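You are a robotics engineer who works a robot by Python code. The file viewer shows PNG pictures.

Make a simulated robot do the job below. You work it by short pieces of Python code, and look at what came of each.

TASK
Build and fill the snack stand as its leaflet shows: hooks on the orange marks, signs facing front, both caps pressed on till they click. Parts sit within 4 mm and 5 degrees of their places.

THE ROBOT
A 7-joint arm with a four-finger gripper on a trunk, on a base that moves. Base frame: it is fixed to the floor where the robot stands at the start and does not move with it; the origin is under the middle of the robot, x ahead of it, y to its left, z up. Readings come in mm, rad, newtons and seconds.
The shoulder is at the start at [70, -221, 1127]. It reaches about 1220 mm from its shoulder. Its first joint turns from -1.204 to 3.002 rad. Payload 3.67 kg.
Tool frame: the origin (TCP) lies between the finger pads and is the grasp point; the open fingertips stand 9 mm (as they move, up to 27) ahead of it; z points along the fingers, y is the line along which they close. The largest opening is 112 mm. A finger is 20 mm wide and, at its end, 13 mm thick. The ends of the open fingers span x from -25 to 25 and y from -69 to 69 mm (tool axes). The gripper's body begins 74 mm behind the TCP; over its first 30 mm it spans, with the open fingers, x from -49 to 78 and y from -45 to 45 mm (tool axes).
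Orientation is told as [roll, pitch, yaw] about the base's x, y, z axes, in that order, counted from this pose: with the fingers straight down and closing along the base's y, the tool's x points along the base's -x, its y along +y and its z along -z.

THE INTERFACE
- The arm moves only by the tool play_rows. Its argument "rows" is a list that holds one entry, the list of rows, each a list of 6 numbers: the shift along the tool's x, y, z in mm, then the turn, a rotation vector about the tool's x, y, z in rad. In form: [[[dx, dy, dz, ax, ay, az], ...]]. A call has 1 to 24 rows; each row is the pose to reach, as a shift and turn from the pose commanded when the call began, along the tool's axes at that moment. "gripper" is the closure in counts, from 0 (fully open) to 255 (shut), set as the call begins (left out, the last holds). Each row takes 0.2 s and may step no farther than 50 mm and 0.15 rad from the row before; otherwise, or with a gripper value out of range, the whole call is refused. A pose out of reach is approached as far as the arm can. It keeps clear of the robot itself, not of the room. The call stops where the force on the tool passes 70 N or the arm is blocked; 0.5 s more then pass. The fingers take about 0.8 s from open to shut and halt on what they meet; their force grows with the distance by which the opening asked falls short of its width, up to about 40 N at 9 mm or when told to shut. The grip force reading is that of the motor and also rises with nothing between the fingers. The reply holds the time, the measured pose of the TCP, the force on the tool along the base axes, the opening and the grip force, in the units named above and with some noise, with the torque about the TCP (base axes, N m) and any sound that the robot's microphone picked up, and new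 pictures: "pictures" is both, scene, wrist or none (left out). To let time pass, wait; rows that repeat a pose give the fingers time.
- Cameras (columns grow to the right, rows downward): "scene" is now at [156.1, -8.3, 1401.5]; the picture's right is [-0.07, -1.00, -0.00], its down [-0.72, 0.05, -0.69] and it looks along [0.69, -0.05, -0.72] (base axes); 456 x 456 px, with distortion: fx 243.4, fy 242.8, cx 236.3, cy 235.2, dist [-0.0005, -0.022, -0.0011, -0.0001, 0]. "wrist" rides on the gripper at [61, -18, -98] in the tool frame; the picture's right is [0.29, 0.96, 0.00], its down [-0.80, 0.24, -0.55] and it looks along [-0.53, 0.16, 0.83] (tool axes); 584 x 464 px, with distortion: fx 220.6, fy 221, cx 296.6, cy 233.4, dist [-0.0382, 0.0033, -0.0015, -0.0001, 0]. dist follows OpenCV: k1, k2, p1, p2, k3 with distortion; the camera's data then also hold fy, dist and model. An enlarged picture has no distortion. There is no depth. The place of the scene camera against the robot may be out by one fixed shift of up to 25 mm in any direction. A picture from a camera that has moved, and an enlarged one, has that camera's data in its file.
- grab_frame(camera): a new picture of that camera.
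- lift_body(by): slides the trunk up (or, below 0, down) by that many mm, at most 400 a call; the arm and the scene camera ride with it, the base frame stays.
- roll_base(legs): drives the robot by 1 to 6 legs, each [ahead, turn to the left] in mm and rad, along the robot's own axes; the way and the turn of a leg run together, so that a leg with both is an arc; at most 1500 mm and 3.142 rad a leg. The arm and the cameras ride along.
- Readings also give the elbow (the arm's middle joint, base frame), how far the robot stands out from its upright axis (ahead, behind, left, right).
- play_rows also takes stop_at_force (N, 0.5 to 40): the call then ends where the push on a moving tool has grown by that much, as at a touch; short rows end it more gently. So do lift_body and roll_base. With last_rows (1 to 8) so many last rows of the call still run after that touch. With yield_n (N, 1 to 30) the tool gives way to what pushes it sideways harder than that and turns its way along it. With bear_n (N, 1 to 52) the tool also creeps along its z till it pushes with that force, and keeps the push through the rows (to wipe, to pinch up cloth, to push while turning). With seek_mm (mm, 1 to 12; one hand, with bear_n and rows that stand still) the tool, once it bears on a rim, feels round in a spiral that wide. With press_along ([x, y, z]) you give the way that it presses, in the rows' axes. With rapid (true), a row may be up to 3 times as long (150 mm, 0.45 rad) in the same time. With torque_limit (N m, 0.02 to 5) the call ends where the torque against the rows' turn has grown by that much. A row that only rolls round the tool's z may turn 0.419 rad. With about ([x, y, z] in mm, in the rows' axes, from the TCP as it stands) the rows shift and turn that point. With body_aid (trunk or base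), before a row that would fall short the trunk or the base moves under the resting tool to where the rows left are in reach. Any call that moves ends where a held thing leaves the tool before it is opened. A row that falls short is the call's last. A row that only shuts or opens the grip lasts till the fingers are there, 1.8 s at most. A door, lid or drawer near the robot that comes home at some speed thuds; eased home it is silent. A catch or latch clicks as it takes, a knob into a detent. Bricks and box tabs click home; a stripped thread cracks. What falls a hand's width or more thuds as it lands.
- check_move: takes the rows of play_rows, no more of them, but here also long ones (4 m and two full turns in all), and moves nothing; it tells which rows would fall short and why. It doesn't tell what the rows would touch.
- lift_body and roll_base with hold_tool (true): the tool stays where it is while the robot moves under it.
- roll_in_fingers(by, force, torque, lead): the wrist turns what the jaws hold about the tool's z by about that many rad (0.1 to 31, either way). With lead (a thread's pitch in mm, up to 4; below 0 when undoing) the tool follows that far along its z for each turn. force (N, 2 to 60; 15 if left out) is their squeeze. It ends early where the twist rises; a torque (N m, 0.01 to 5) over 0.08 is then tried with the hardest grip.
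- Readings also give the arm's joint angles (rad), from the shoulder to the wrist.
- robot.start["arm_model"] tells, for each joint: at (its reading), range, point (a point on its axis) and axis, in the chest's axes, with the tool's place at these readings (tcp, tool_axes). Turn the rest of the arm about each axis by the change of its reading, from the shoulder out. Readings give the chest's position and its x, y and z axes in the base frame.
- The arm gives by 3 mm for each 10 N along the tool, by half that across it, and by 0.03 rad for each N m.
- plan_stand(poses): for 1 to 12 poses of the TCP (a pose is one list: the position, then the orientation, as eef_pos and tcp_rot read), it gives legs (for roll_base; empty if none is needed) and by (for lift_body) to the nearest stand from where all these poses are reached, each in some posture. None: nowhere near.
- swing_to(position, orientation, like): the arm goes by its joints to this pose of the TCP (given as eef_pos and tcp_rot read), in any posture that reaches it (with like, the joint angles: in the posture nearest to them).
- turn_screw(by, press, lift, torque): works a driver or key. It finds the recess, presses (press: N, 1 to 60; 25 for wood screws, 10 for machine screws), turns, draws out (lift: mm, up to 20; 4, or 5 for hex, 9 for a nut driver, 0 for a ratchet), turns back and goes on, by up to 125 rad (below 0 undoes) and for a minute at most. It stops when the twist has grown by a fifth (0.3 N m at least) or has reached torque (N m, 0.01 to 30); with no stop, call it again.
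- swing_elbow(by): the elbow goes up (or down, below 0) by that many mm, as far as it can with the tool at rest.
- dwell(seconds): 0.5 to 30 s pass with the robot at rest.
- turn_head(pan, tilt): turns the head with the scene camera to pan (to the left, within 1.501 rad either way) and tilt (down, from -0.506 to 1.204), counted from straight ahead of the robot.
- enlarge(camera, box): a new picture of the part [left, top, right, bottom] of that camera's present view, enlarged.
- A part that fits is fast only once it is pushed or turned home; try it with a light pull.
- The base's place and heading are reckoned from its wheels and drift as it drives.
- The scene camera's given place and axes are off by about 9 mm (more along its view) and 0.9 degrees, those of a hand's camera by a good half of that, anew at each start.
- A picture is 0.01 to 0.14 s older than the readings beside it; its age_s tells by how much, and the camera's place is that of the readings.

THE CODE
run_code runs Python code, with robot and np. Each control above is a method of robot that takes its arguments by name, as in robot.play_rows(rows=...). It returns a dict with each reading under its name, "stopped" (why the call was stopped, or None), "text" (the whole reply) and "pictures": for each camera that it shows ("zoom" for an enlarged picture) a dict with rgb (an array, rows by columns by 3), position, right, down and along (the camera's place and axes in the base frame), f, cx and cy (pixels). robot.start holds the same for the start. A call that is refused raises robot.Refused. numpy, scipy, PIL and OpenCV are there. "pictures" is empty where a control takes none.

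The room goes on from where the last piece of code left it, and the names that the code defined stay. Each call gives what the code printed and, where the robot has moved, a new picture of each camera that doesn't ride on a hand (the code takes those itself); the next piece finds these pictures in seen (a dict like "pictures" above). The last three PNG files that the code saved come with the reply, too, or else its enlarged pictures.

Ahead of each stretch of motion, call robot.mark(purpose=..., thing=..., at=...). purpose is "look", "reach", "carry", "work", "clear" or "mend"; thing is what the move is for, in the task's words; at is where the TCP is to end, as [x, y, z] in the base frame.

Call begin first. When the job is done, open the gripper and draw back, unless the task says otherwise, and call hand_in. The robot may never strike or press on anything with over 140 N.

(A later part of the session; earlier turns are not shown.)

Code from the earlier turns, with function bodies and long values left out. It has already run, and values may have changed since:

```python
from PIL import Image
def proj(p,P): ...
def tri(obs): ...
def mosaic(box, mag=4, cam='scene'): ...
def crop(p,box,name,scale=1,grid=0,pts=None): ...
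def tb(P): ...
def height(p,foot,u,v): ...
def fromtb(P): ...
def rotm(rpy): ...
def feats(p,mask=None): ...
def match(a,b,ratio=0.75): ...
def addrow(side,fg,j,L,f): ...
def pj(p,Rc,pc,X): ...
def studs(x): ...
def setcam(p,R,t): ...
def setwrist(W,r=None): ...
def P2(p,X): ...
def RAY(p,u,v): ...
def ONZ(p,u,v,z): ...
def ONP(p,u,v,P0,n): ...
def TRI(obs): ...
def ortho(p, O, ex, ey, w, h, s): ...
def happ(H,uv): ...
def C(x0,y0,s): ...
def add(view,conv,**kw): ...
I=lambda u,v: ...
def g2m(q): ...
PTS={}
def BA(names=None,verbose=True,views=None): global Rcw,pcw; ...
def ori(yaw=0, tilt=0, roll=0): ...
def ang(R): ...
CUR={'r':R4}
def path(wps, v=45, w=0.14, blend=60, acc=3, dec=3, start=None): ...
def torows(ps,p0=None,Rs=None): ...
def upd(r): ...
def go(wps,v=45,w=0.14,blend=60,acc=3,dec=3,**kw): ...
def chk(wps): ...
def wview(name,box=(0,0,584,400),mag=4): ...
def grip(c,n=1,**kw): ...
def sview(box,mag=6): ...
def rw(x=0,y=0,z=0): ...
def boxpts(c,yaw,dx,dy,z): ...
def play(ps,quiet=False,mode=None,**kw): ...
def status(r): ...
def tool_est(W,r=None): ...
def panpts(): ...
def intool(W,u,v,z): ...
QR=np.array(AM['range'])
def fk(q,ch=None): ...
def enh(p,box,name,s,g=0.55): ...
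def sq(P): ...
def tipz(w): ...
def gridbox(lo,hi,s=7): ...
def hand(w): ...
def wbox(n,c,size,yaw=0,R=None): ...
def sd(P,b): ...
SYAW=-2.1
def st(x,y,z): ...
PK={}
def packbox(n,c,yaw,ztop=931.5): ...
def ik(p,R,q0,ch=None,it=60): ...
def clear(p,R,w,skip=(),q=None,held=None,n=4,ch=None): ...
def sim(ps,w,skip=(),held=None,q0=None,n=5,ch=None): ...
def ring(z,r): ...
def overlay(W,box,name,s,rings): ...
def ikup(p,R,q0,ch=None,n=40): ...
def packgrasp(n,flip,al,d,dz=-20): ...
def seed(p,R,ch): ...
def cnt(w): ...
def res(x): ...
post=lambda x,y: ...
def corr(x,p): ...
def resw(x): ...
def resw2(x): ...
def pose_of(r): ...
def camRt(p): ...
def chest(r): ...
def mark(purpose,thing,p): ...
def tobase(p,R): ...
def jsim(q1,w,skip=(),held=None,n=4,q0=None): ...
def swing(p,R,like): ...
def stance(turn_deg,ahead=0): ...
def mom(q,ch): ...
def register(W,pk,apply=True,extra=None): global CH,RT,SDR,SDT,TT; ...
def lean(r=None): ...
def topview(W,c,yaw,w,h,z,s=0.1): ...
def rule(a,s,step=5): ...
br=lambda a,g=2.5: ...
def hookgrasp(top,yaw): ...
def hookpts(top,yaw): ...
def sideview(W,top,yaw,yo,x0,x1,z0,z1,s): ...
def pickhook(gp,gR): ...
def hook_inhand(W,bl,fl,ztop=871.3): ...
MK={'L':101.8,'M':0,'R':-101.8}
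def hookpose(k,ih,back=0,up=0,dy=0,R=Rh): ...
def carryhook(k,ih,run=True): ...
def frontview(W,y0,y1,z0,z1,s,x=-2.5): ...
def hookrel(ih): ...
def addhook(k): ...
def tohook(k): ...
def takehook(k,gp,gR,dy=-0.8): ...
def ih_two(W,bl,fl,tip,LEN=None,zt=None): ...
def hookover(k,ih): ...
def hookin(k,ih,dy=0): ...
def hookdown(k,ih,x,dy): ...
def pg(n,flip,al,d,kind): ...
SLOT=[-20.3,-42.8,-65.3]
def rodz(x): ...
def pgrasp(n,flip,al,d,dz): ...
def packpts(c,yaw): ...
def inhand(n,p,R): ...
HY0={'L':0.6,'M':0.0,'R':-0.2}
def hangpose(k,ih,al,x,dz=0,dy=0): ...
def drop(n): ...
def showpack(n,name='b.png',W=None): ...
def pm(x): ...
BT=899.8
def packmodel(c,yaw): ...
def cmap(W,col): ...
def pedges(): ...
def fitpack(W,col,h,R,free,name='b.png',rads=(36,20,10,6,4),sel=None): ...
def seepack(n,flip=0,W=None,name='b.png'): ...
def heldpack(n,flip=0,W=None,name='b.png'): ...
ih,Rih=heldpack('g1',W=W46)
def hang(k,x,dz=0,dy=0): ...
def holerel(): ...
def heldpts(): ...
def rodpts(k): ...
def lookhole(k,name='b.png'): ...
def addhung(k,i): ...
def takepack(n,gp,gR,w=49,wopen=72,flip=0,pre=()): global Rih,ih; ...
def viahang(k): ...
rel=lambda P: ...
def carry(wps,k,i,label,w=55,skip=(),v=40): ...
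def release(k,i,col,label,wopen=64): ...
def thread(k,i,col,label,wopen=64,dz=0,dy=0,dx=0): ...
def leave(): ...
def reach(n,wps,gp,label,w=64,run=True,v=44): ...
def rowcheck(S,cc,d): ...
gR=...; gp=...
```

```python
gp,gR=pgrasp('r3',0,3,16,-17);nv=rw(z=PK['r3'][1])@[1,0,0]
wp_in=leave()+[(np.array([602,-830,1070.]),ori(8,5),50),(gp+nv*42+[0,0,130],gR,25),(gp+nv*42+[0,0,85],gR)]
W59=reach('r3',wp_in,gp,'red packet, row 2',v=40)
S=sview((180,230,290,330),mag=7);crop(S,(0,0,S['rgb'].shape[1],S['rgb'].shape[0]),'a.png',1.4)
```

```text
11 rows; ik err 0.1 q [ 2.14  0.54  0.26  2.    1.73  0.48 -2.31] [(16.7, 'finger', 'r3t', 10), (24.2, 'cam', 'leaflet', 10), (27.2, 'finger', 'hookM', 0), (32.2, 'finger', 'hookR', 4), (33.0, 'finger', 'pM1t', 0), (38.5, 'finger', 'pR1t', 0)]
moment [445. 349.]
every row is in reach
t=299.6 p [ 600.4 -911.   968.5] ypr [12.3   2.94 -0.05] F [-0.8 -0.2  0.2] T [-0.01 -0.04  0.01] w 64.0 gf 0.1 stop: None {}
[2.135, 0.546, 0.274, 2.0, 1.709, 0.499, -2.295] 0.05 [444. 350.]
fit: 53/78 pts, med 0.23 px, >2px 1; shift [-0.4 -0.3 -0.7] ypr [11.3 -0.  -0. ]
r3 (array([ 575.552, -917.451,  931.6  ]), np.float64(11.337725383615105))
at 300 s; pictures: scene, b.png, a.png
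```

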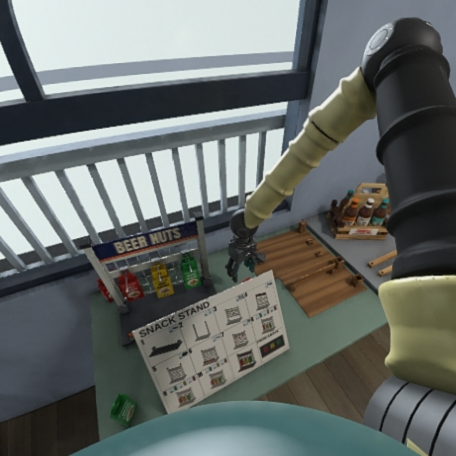

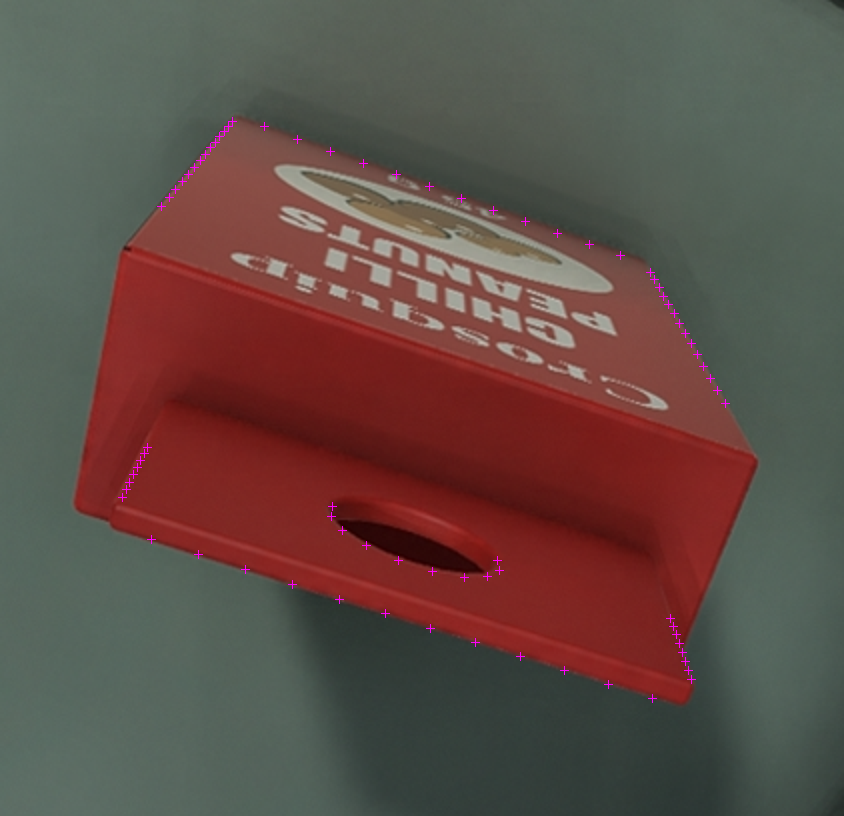

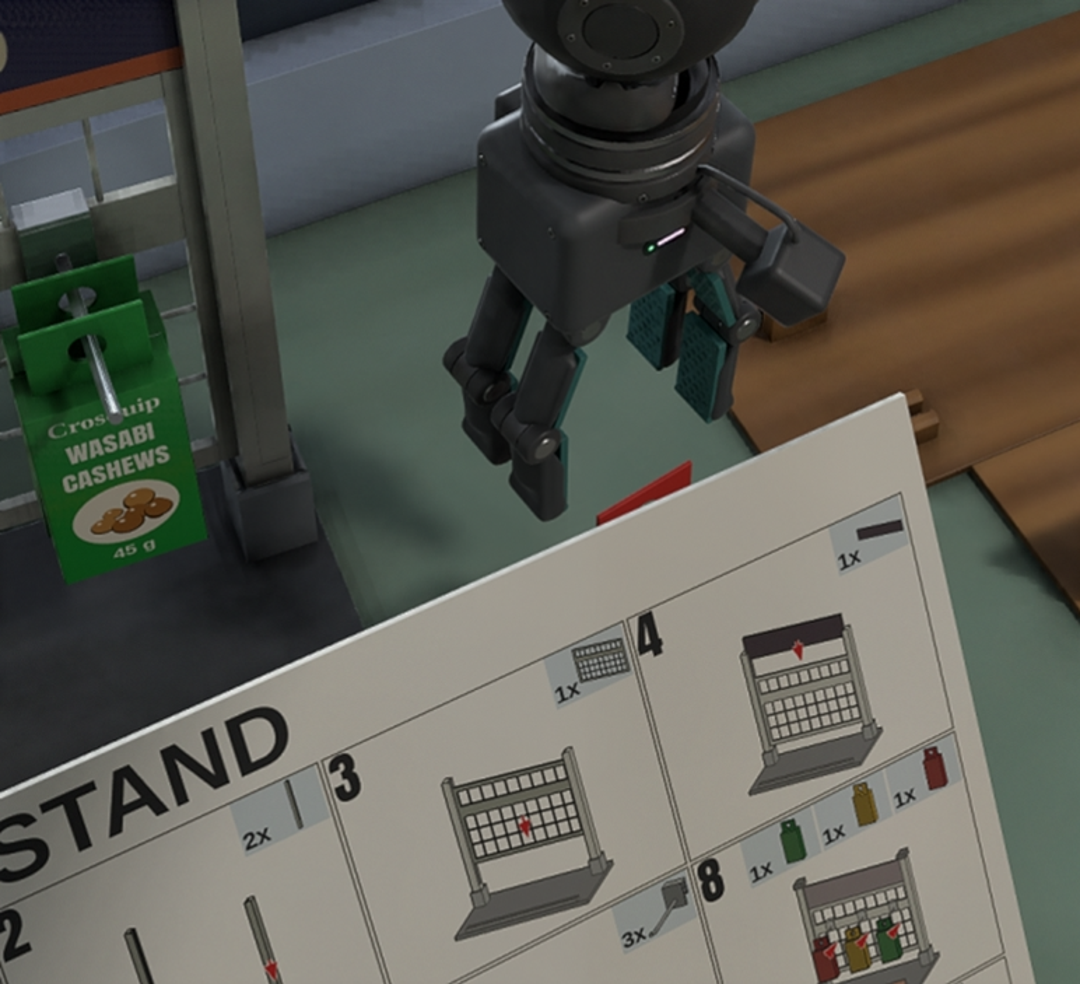

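```python
gp,gR=pgrasp('r3',0,3,16,-17);nv=rw(z=PK['r3'][1])@[1,0,0]
r=go([(gp+nv*38+[0,0,40],gR,20),(gp+nv*9+[0,0,3],gR,8),(gp,gR)],v=18,acc=1,dec=3,gripper=cnt(72))
r=grip(cnt(49));ih,Rih=heldpack('r3');drop('r3')
p0,R0c=CUR['p'].copy(),CUR['R'].copy()
wp_out=[(p0+nv*8+[0,0,12],R0c,8),(p0+nv*42+[0,0,50],R0c,25),(p0+nv*40+[0,0,130],R0c,30),(np.array([568,-830,1040.]),ori(0,3),50),(np.array([566,-640,1035.]),ori(-2,3),50)]+viahang('L')
ps=path(wp_out,v=30,dec=4);q=sim(ps,55,held=heldpts(),skip=('held:table',),n=8)
S=sview((180,230,290,330),mag=7);crop(S,(0,0,S['rgb'].shape[1],S['rgb'].shape[0]),'a.png',1.4)
```

```text
t=301.4 p [ 561.5 -920.7  885.4] ypr [11.33  3.04  0.06] F [-0.4  0.7  0.1] T [ 0.   -0.01  0.02] w 72.0 gf 0.1 stop: None {}
t=301.9 p [ 562.  -919.7  885.4] ypr [11.31  3.08 -0.02] F [-0.7 -0.4  0.7] T [ 0.04  0.01 -0.02] w 55.0 gf 20.4 stop: None {'mean force': [0.09, 0.25, 0.18]}
fit: 78/78 pts, med 0.50 px, >2px 12; shift [ 1.2  1.1 -1.1] ypr [11.3 -0.4 -0. ]
in hand [-16.8   0.4 -29.5] tool ypr for upright [-2.1  3.5 -0. ]
21 rows; ik err 0.1 q [ 2.06 -0.06  0.59  1.85  1.94  0.55 -1.63] [(7.3, 'held', 'hookL', 18), (9.2, 'finger', 'hookL', 17), (9.8, 'knuckle', 'hookL', 17), (14.2, 'finger', 'hookM', 16), (16.3, 'cam', 'leaflet', 0), (18.0, 'held', 'hookM', 16), (21.6, 'knuckle', 'hookM', 17), (25.6, 'finger', 'hookR', 10)]
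at 302 s; pictures: scene, b.png, a.png
```

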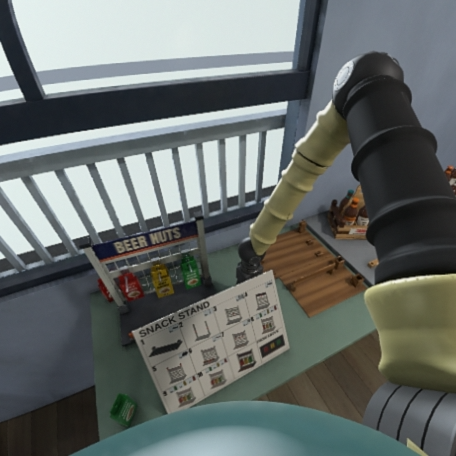

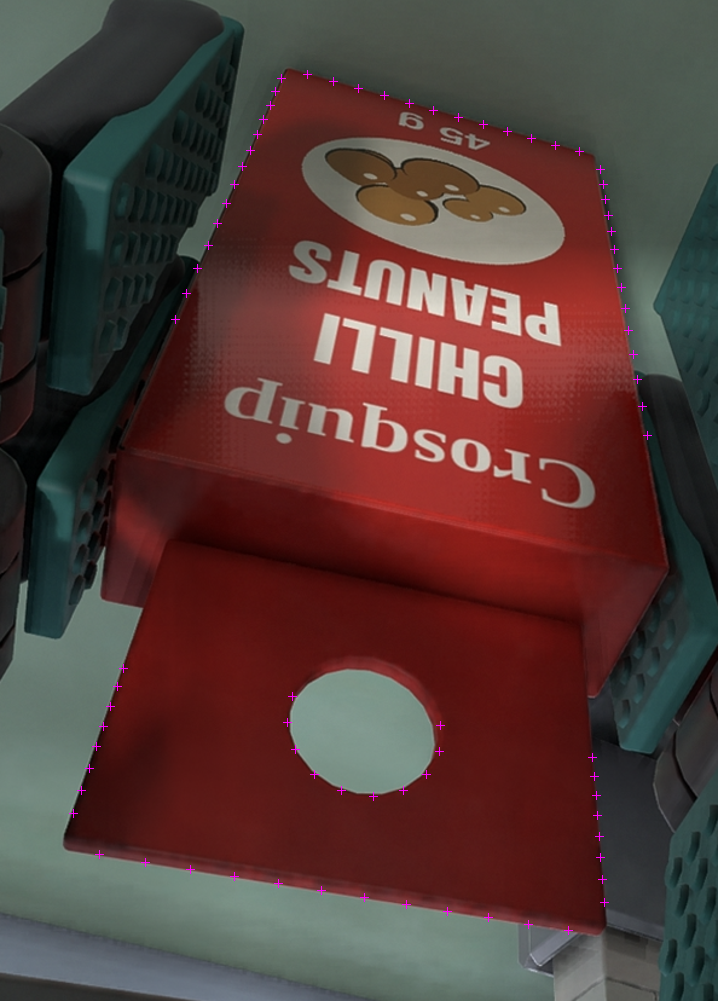

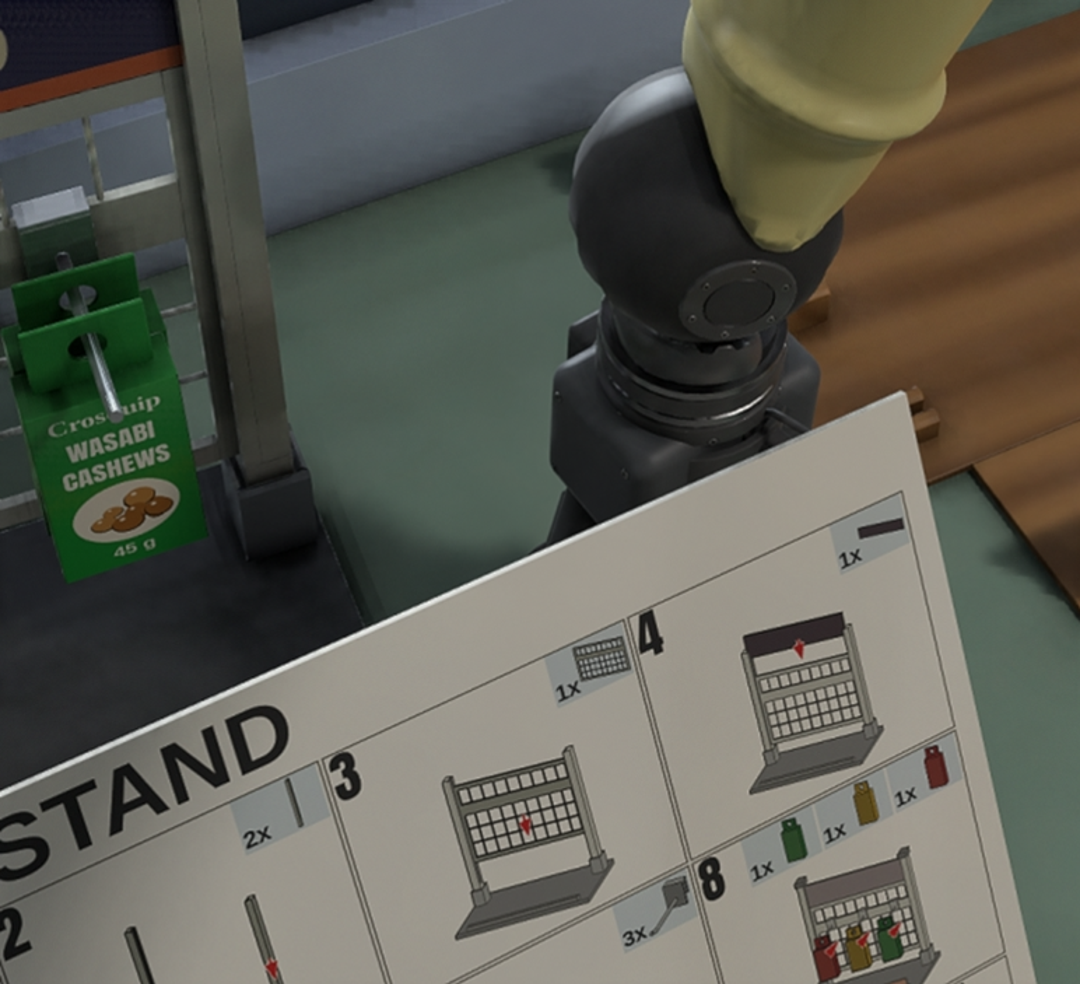

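```python
def lookhole(k,name='b.png'):
    W=wview(None,(130,150,430,420));hc=CUR['p']+CUR['R']@ih
    q=P2(W,rodpts(k)+[hc]+[st(s*5.6+0.7,MK[k]+HY0[k]+t*13,1035.7) for s in(1,-1) for t in(1,-1)]+[st(-2,MK[k]+y,z) for y in(-50.8,-16.9,16.9,50.8) for z in(1003.3,963,923)])
    crop(W,(100,100,1100,1000),name,1.4,pts=q);W['cc']=C(100,100,1.4);print('hole',holerel().round(1));return W
W60=carry(wp_out,'L',1,'red packet, row 2',v=34)
```

```text
19 rows; ik err 0.1 q [ 2.06 -0.06  0.59  1.85  1.94  0.55 -1.64] [(7.3, 'held', 'hookL', 16), (9.6, 'finger', 'hookL', 15), (11.4, 'knuckle', 'hookL', 16), (16.4, 'cam', 'leaflet', 0), (16.9, 'finger', 'hookM', 14), (17.2, 'held', 'hookM', 14)]
every row is in reach
t=306.2 p [ 595.5 -533.   986.5] ypr [-1.81  3.58  0.17] F [ 0.2  0.6 -0.8] T [ 0.03  0.04 -0.04] w 55.0 gf 20.5 stop: None {}
[2.056, -0.049, 0.602, 1.852, 1.92, 0.559, -1.632] 0.01
hole [-101.7  103.5 1017. ]
at 306 s; pictures: scene, b.png
```

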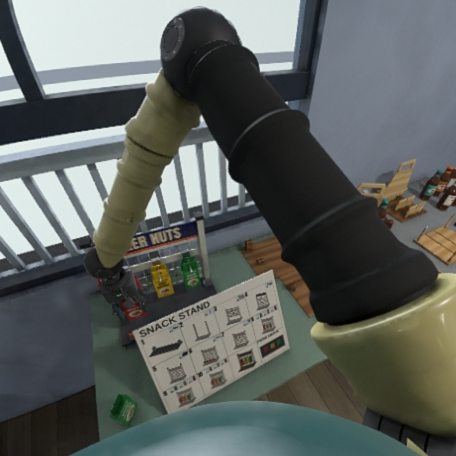

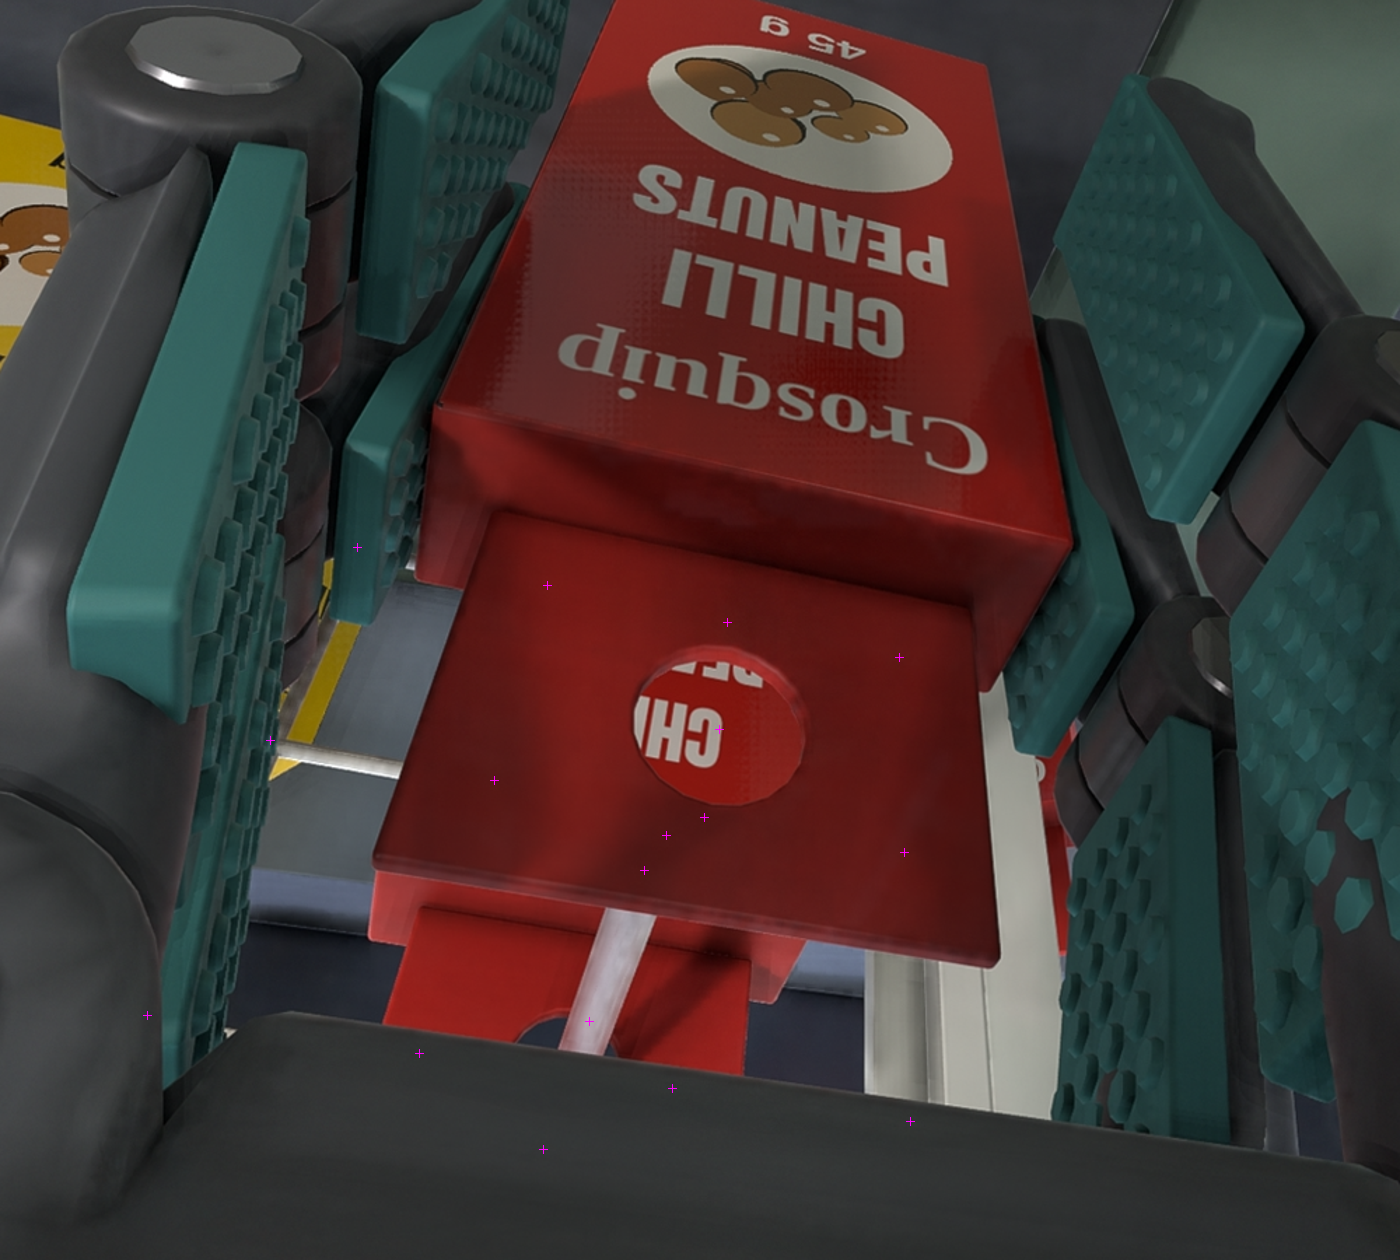

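```python
thread('L',1,'r','red packet, row 2',dy=0.0,dx=0.6);print(CUR['r']['joint angles'])
```

```text
t=309.2 p [ 654.3 -536.9  979.1] ypr [-2.26  3.6   0.15] F [ 0.4 -0.3 -0.1] T [-0.03 -0.    0.02] w 55.0 gf 20.7 stop: None {}
hole [ -42.8  101.6 1009.6]
t=310.0 p [ 654.6 -535.7  978.3] ypr [-2.22  3.4  -0.3 ] F [ 0.8  0.3 -0.1] T [0.02 0.01 0.03] w 64.2 gf 0.0 stop: None {'mean force': [-0.08, 0.02, 0.11]}
fit: 56/78 pts, med 0.48 px, >2px 0; shift [-0.9 -1.   1.1] ypr [-2.2  0.5  0.5]
hangs at [ -43.3  101.8 1009.3] rel ypr [-0.1  0.5  0.5]
[1.977, -0.005, 0.63, 1.705, 1.974, 0.651, -1.777]
at 310 s; pictures: scene, b.png, a.png
```

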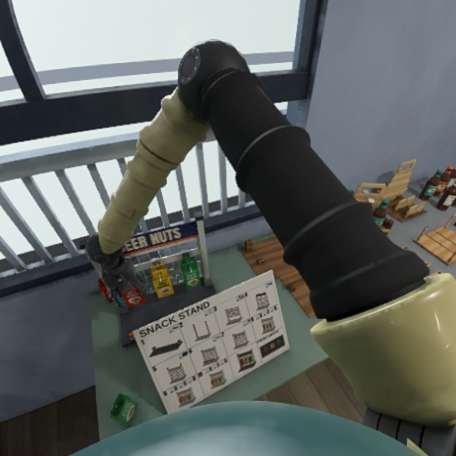

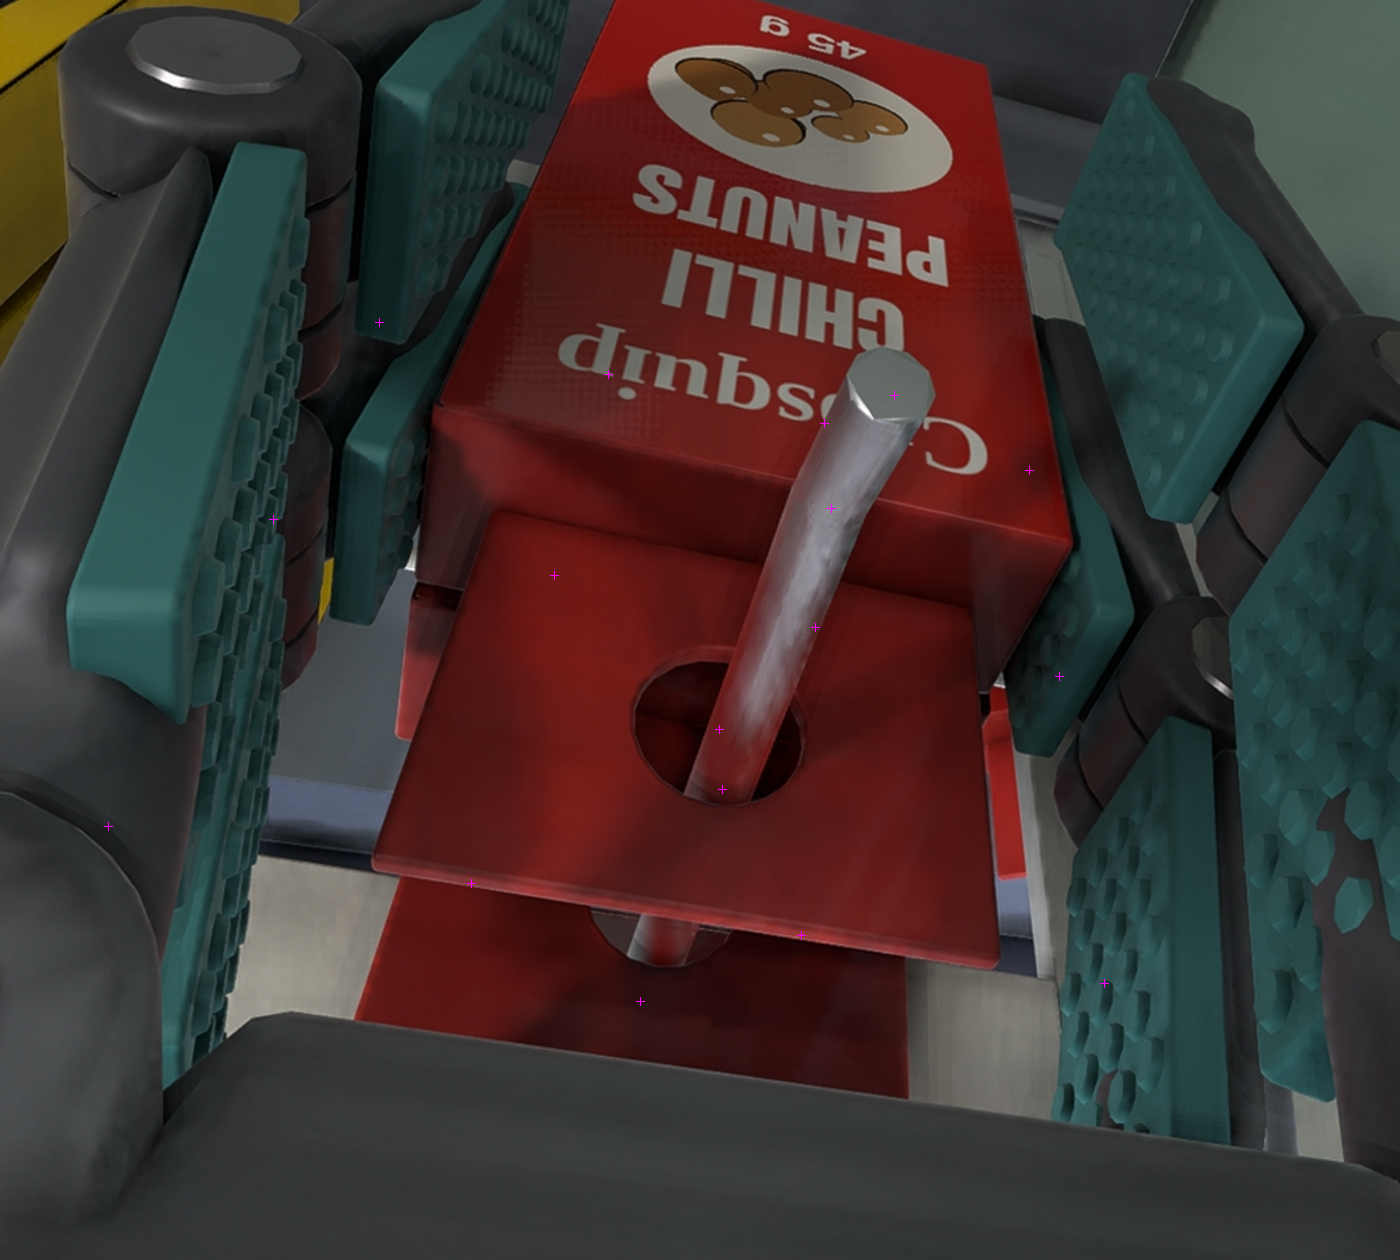

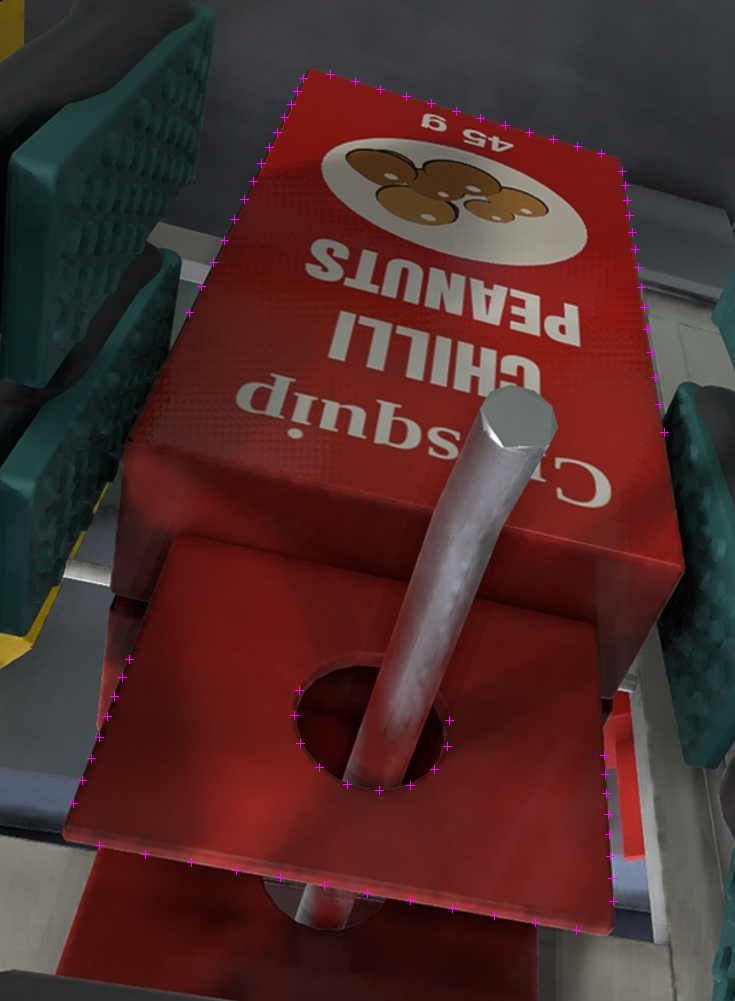

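```python
CH=chest(CUR['r']);H0=np.degrees(np.arctan2(CH[1][1,0],CH[1][0,0]));print(H0)
def tabgrasp(n,flip,al,d): 
    return pgrasp(n,flip,al,d,BT-901.5+2.5+26.6*np.cos(np.radians(al))-5*np.sin(np.radians(al)))
def selfmotion(p,R,q0,ch,n=30,step=0.12):
    global QR
    QS=QR.copy();QR=np.array([[-9,9]]*7,float);out=[]
    try:
        q,e=ik(p,R,q0,ch)
        for s in(1,-1):
            qq=q.copy();prev=None;L=[]
            for k in range(n):
                fp,fR,P,A=fk(qq,ch);J=np.vstack([np.cross(A,fp-P).T,300*A.T]);nv=np.linalg.svd(J)[2][-1]
                nv=nv*np.sign(nv@prev) if prev is not None else nv*s*np.sign(nv[1]);prev=nv
                qq,e=ik(p,R,qq+step*nv,ch,20);L.append(qq.copy())
            out=out+L if s==1 else L[::-1]+[q]+out
    finally: QR=QS
    return out
p,R=tabgrasp('r1',1,4,12);print(p.round(1),ang(R))
for t in(0,15,25,33):
    ch=stance(t);print('heading',round(H0+t))
    for q in selfmotion(p,R,[1.7,-0.1,0.4,1.0,-0.5,-0.9,-2.9],ch,n=8,step=0.2):
        if q[1]<-0.45 or abs(q[4])>1.2: continue
        cl=clear(p,R,52,('r1','r1t'),q,None,40,ch);f=[c for c in cl if c[1]=='forearm'][0]
        print('   ',q.round(2),f,mom(q,ch).round())
```

```text
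-0.20547979613240894
[ 813.3 -433.8  928.5] [-150.828    4.       0.   ]
heading 0
    [ 1.75 -0.44  0.15  0.89 -0.09 -0.92 -3.14] (1.6, 'forearm', 'capL') [559. -27.]
    [ 1.74 -0.39  0.25  0.89 -0.23 -0.93 -3.07] (2.9, 'forearm', 'capL') [563. -19.]
    [ 1.73 -0.35  0.36  0.89 -0.38 -0.94 -3.01] (3.7, 'forearm', 'capL') [566. -11.]
    [ 1.71 -0.3   0.46  0.89 -0.53 -0.97 -2.94] (3.8, 'forearm', 'capL') [569.  -4.]
    [ 1.68 -0.25  0.57  0.89 -0.67 -1.   -2.89] (3.3, 'forearm', 'capL') [572.   4.]
    [ 1.65 -0.21  0.68  0.89 -0.82 -1.04 -2.84] (2.2, 'forearm', 'capL') [574.  11.]
    [ 1.61 -0.17  0.8   0.89 -0.96 -1.09 -2.8 ] (1.1, 'forearm', 'capL') [576.  18.]
    [ 1.56 -0.13  0.92  0.89 -1.09 -1.14 -2.76] (0.1, 'forearm', 'capL') [577.  24.]
heading 15
    [ 1.84 -0.4  -0.26  1.16  0.51 -0.81 -3.46] (11.6, 'forearm', 'capL') [570.  75.]
    [ 1.85 -0.35 -0.16  1.16  0.36 -0.78 -3.38] (12.7, 'forearm', 'capL') [573.  84.]
    [ 1.86 -0.29 -0.07  1.16  0.22 -0.77 -3.3 ] (13.9, 'forearm', 'capL') [576.  94.]
    [ 1.86 -0.24  0.02  1.16  0.07 -0.76 -3.22] (15.1, 'forearm', 'capL') [578. 103.]
    [ 1.85 -0.18  0.1   1.16 -0.08 -0.76 -3.13] (16.3, 'forearm', 'capL') [580. 113.]
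    [ 1.85 -0.13  0.19  1.16 -0.22 -0.77 -3.04] (17.4, 'forearm', 'capL') [582. 122.]
    [ 1.83 -0.07  0.28  1.16 -0.37 -0.78 -2.96] (18.5, 'forearm', 'capL') [584. 132.]
    [ 1.81 -0.02  0.37  1.16 -0.52 -0.81 -2.88] (19.4, 'forearm', 'capL') [585. 142.]
    [ 1.79  0.04  0.47  1.16 -0.66 -0.85 -2.81] (19.8, 'forearm', 'capL') [586. 152.]
    [ 1.76  0.09  0.57  1.16 -0.8  -0.89 -2.74] (19.7, 'forearm', 'capL') [586. 162.]
    [ 1.72  0.14  0.68  1.16 -0.93 -0.94 -2.69] (19.0, 'forearm', 'capL') [586. 171.]
    [ 1.68  0.19  0.79  1.16 -1.06 -1.   -2.64] (17.9, 'forearm', 'capL') [586. 180.]
    [ 1.62  0.24  0.91  1.16 -1.18 -1.07 -2.6 ] (16.9, 'forearm', 'capL') [585. 187.]
heading 25
    [ 1.86 -0.29 -0.36  1.31  0.65 -0.76 -3.59] (19.1, 'forearm', 'capL') [569. 157.]
    [ 1.88 -0.23 -0.27  1.31  0.51 -0.72 -3.5 ] (20.1, 'forearm', 'capL') [570. 168.]
    [ 1.89 -0.17 -0.18  1.31  0.37 -0.69 -3.42] (21.1, 'forearm', 'capL') [571. 178.]
    [ 1.9  -0.12 -0.1   1.31  0.22 -0.68 -3.32] (22.0, 'forearm', 'capL') [572. 188.]
    [ 1.91 -0.06 -0.03  1.31  0.07 -0.67 -3.23] (22.9, 'forearm', 'capL') [573. 198.]
    [ 1.91 -0.01  0.05  1.31 -0.08 -0.67 -3.13] (23.8, 'forearm', 'capL') [573. 208.]
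    [ 1.9   0.05  0.13  1.31 -0.22 -0.68 -3.04] (24.6, 'forearm', 'capL') [573. 218.]
    [ 1.89  0.1   0.2   1.31 -0.37 -0.69 -2.95] (25.5, 'forearm', 'capL') [573. 229.]
    [ 1.88  0.16  0.29  1.31 -0.52 -0.72 -2.86] (26.4, 'forearm', 'capL') [573. 239.]
    [ 1.86  0.22  0.38  1.31 -0.66 -0.76 -2.78] (27.1, 'forearm', 'capL') [572. 249.]
    [ 1.83  0.28  0.47  1.31 -0.79 -0.8  -2.7 ] (27.5, 'forearm', 'capL') [571. 260.]
    [ 1.79  0.34  0.58  1.31 -0.93 -0.86 -2.64] (27.4, 'forearm', 'capL') [569. 270.]
    [ 1.75  0.39  0.69  1.31 -1.05 -0.92 -2.59] (26.6, 'forearm', 'capL') [567. 279.]
    [ 1.7   0.44  0.81  1.31 -1.17 -0.99 -2.54] (25.5, 'forearm', 'capL') [564. 288.]
heading 33
    [ 1.89 -0.14 -0.37  1.41  0.65 -0.69 -3.63] (25.1, 'forearm', 'capL') [559. 233.]
    [ 1.91 -0.08 -0.29  1.41  0.51 -0.65 -3.54] (25.9, 'forearm', 'capL') [559. 243.]
    [ 1.93 -0.03 -0.22  1.41  0.36 -0.63 -3.44] (26.7, 'forearm', 'capL') [558. 254.]
    [ 1.94  0.03 -0.15  1.41  0.22 -0.61 -3.35] (27.5, 'forearm', 'capL') [558. 264.]
    [ 1.94  0.08 -0.08  1.41  0.07 -0.6  -3.24] (28.2, 'forearm', 'capL') [557. 274.]
    [ 1.95  0.14 -0.01  1.41 -0.08 -0.6  -3.14] (28.9, 'forearm', 'capL') [556. 284.]
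    [ 1.94  0.19  0.06  1.41 -0.23 -0.61 -3.04] (29.6, 'forearm', 'capL') [554. 294.]
    [ 1.94  0.25  0.13  1.41 -0.37 -0.63 -2.94] (30.2, 'forearm', 'capL') [553. 304.]
    [ 1.93  0.3   0.21  1.41 -0.52 -0.66 -2.85] (30.8, 'forearm', 'capL') [550. 314.]
    [ 1.91  0.36  0.29  1.41 -0.66 -0.69 -2.76] (31.4, 'forearm', 'capL') [548. 324.]
    [ 1.89  0.43  0.38  1.41 -0.8  -0.74 -2.68] (32.0, 'forearm', 'capL') [545. 335.]
    [ 1.86  0.49  0.48  1.41 -0.93 -0.8  -2.61] (32.2, 'forearm', 'capL') [542. 345.]
    [ 1.82  0.55  0.59  1.41 -1.05 -0.86 -2.55] (31.9, 'forearm', 'capL') [538. 355.]
    [ 1.77  0.61  0.7   1.41 -1.16 -0.93 -2.51] (31.0, 'forearm', 'capL') [534. 364.]
at 310 s; pictures: none, as the robot has not moved
```

```python
p0,R0c=CUR['p'].copy(),CUR['R'].copy()
ps=path([(p0+[-14,0,55],R0c,20),(p0+[-75,6,100],ori(2,6))],v=36,dec=3);q=sim(ps,64,n=4)
mark('clear','red packet, row 2',ps[-1][0]);r=play(ps)
# sweep check of the turn
q=np.array(r['joint angles']);best=[]
for t in np.linspace(0,24,9):
    ch=stance(t);p,R=fk(q,ch)[:2];best+=clear(p,R,64,(),q,None,1,ch)
print(sorted(best)[:3],p.round(),ang(R).round())
if sorted(best)[0][0]>20:
    mark('reach','green packet, row 3',p)
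    r=robot.roll_base(legs=[[0,0.42]]);upd(r);status(r);print(r['joint angles'],r['robot x, y, heading'],lean())
    W61=wview(None)
    crop(W61,(0,0,W61['rgb'].shape[1],W61['rgb'].shape[0]),'a.png',0.75,pts=P2(W61,[PTS[k] for k in('baseFL','baseBL','r1L','r1R','r1b','chFL','chBL','footL','y1L','y1R','y1b')]))
```

```text
6 rows; ik err 0.1 q [ 2.2   0.01  0.68  1.95  1.94  0.62 -1.68] [(3.9, 'finger', 'pL1', 0), (4.7, 'finger', 'pL0', 0), (8.6, 'knuckle', 'pL1t', 0), (9.5, 'finger', 'pL1t', 0)]
t=311.6 p [ 580.4 -529.4 1078.3] ypr [2.08 6.12 0.18] F [0.3 0.9 0.8] T [0.01 0.01 0.02] w 64.2 gf 0.1 stop: None {}
[(46.0, 'finger', 'hookL'), (49.6, 'finger', 'hookL'), (56.5, 'finger', 'hookL')] [ 489. -282. 1079.] [26.  6.  0.]
t=313.3 p [ 484.6 -274.  1077.7] ypr [27.06  5.91  0.15] F [ 0.6 -0.6 -0.4] T [ 0.06 -0.02  0.  ] w 64.2 gf 0.0 stop: None {}
[2.201, 0.002, 0.679, 1.951, 1.953, 0.618, -1.686] [395.4, -477.8, 1.204] 0.04
at 313 s; pictures: scene, a.png
```

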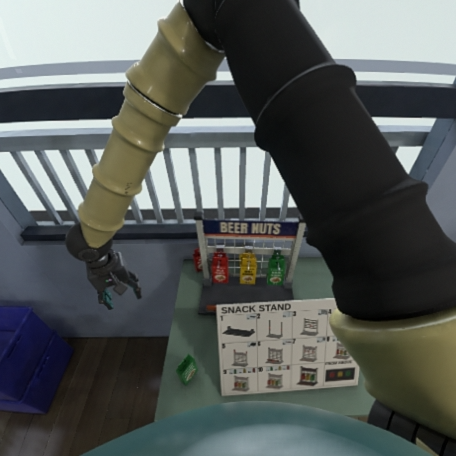

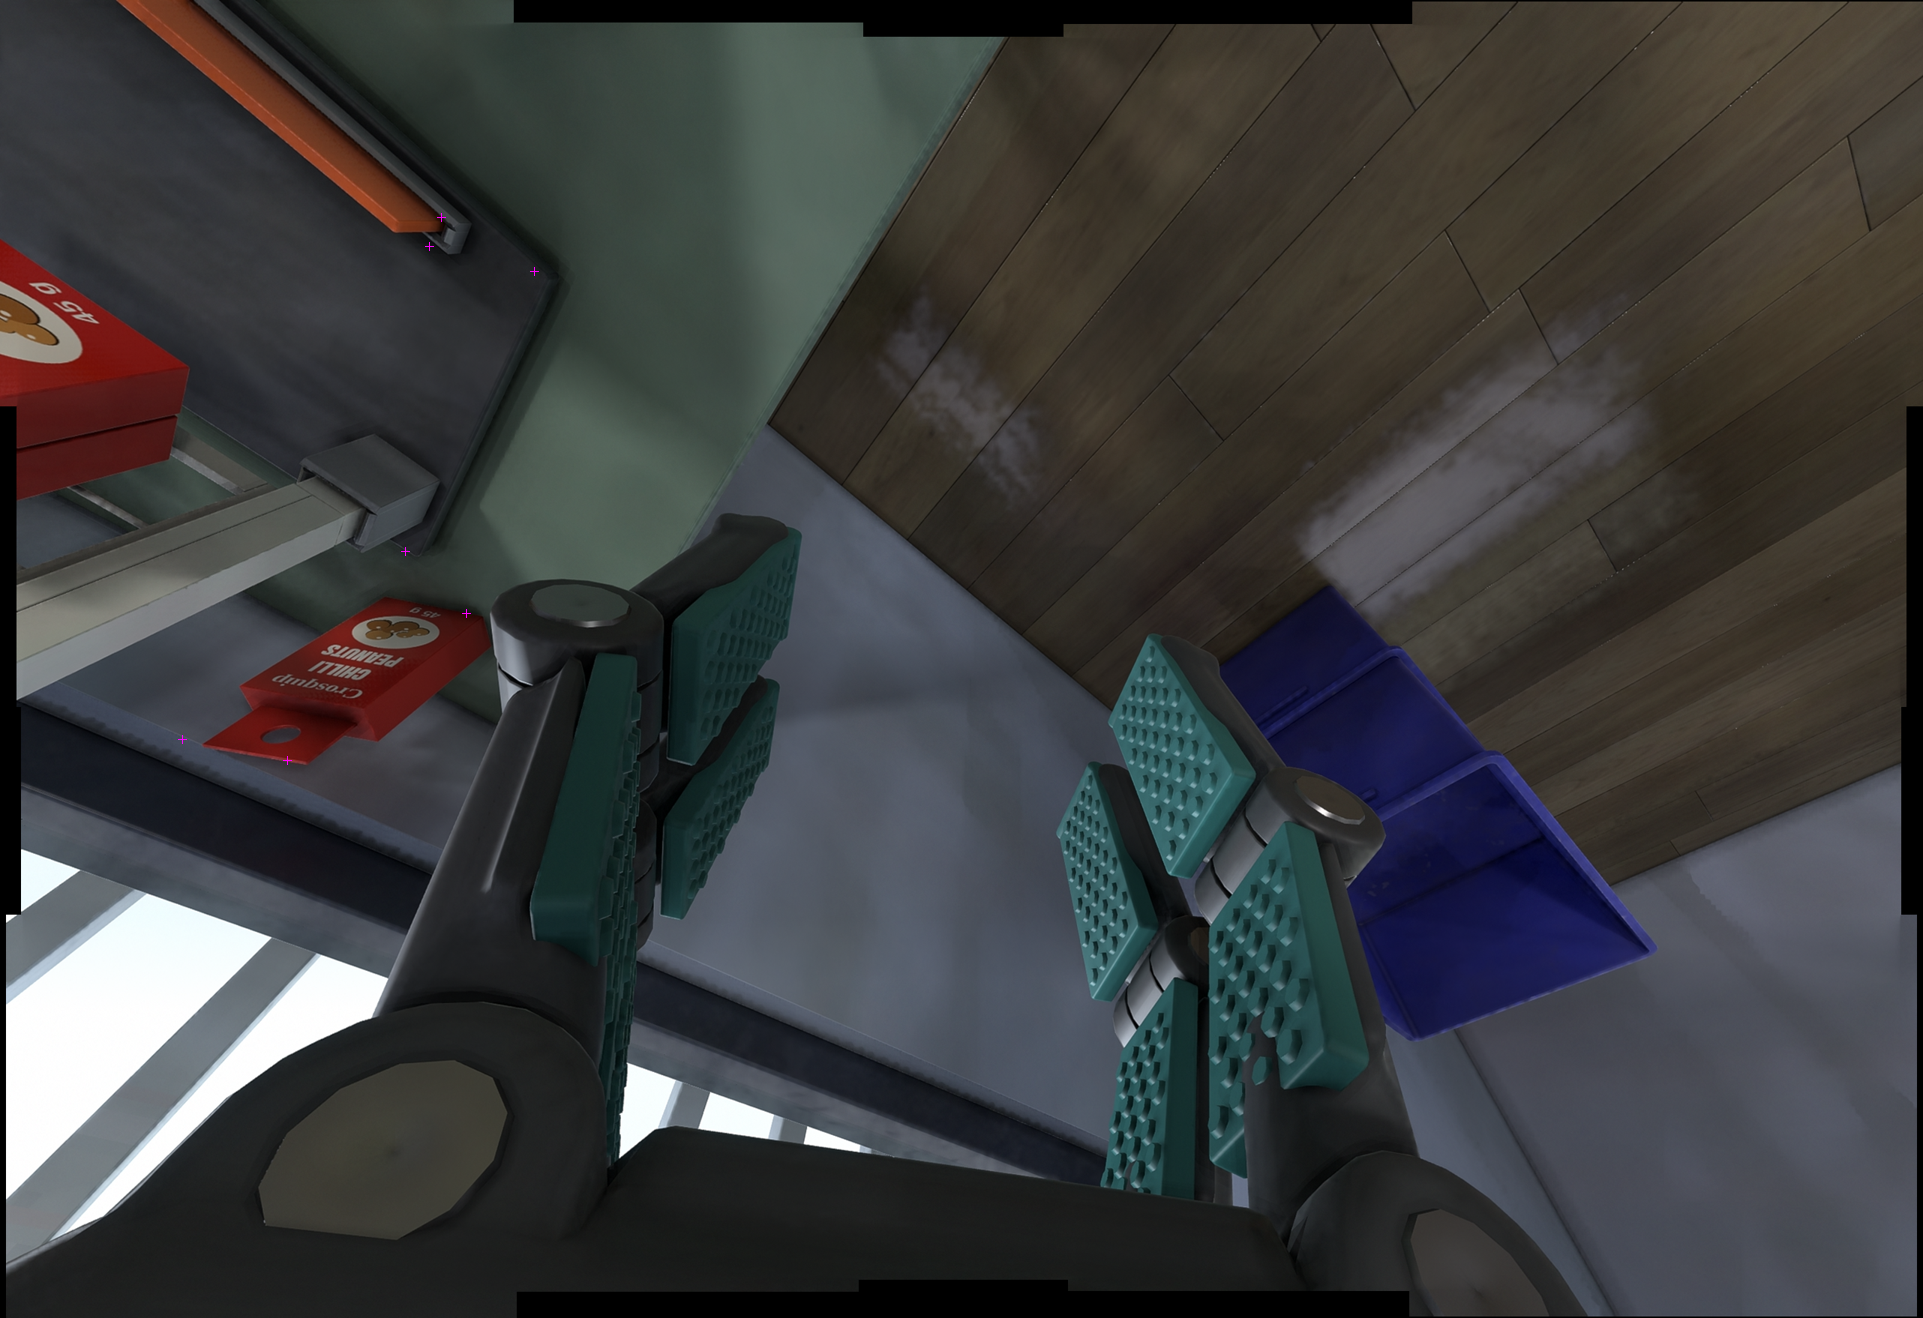

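```python
enh(W61,(200,220,800,1060),'a.png',2.0,0.7)
S=sview((150,205,330,400),mag=6);crop(S,(0,0,S['rgb'].shape[1],S['rgb'].shape[0]),'b.png',1.4);S62=S
```

```text
at 313 s; pictures: a.png, b.png
```

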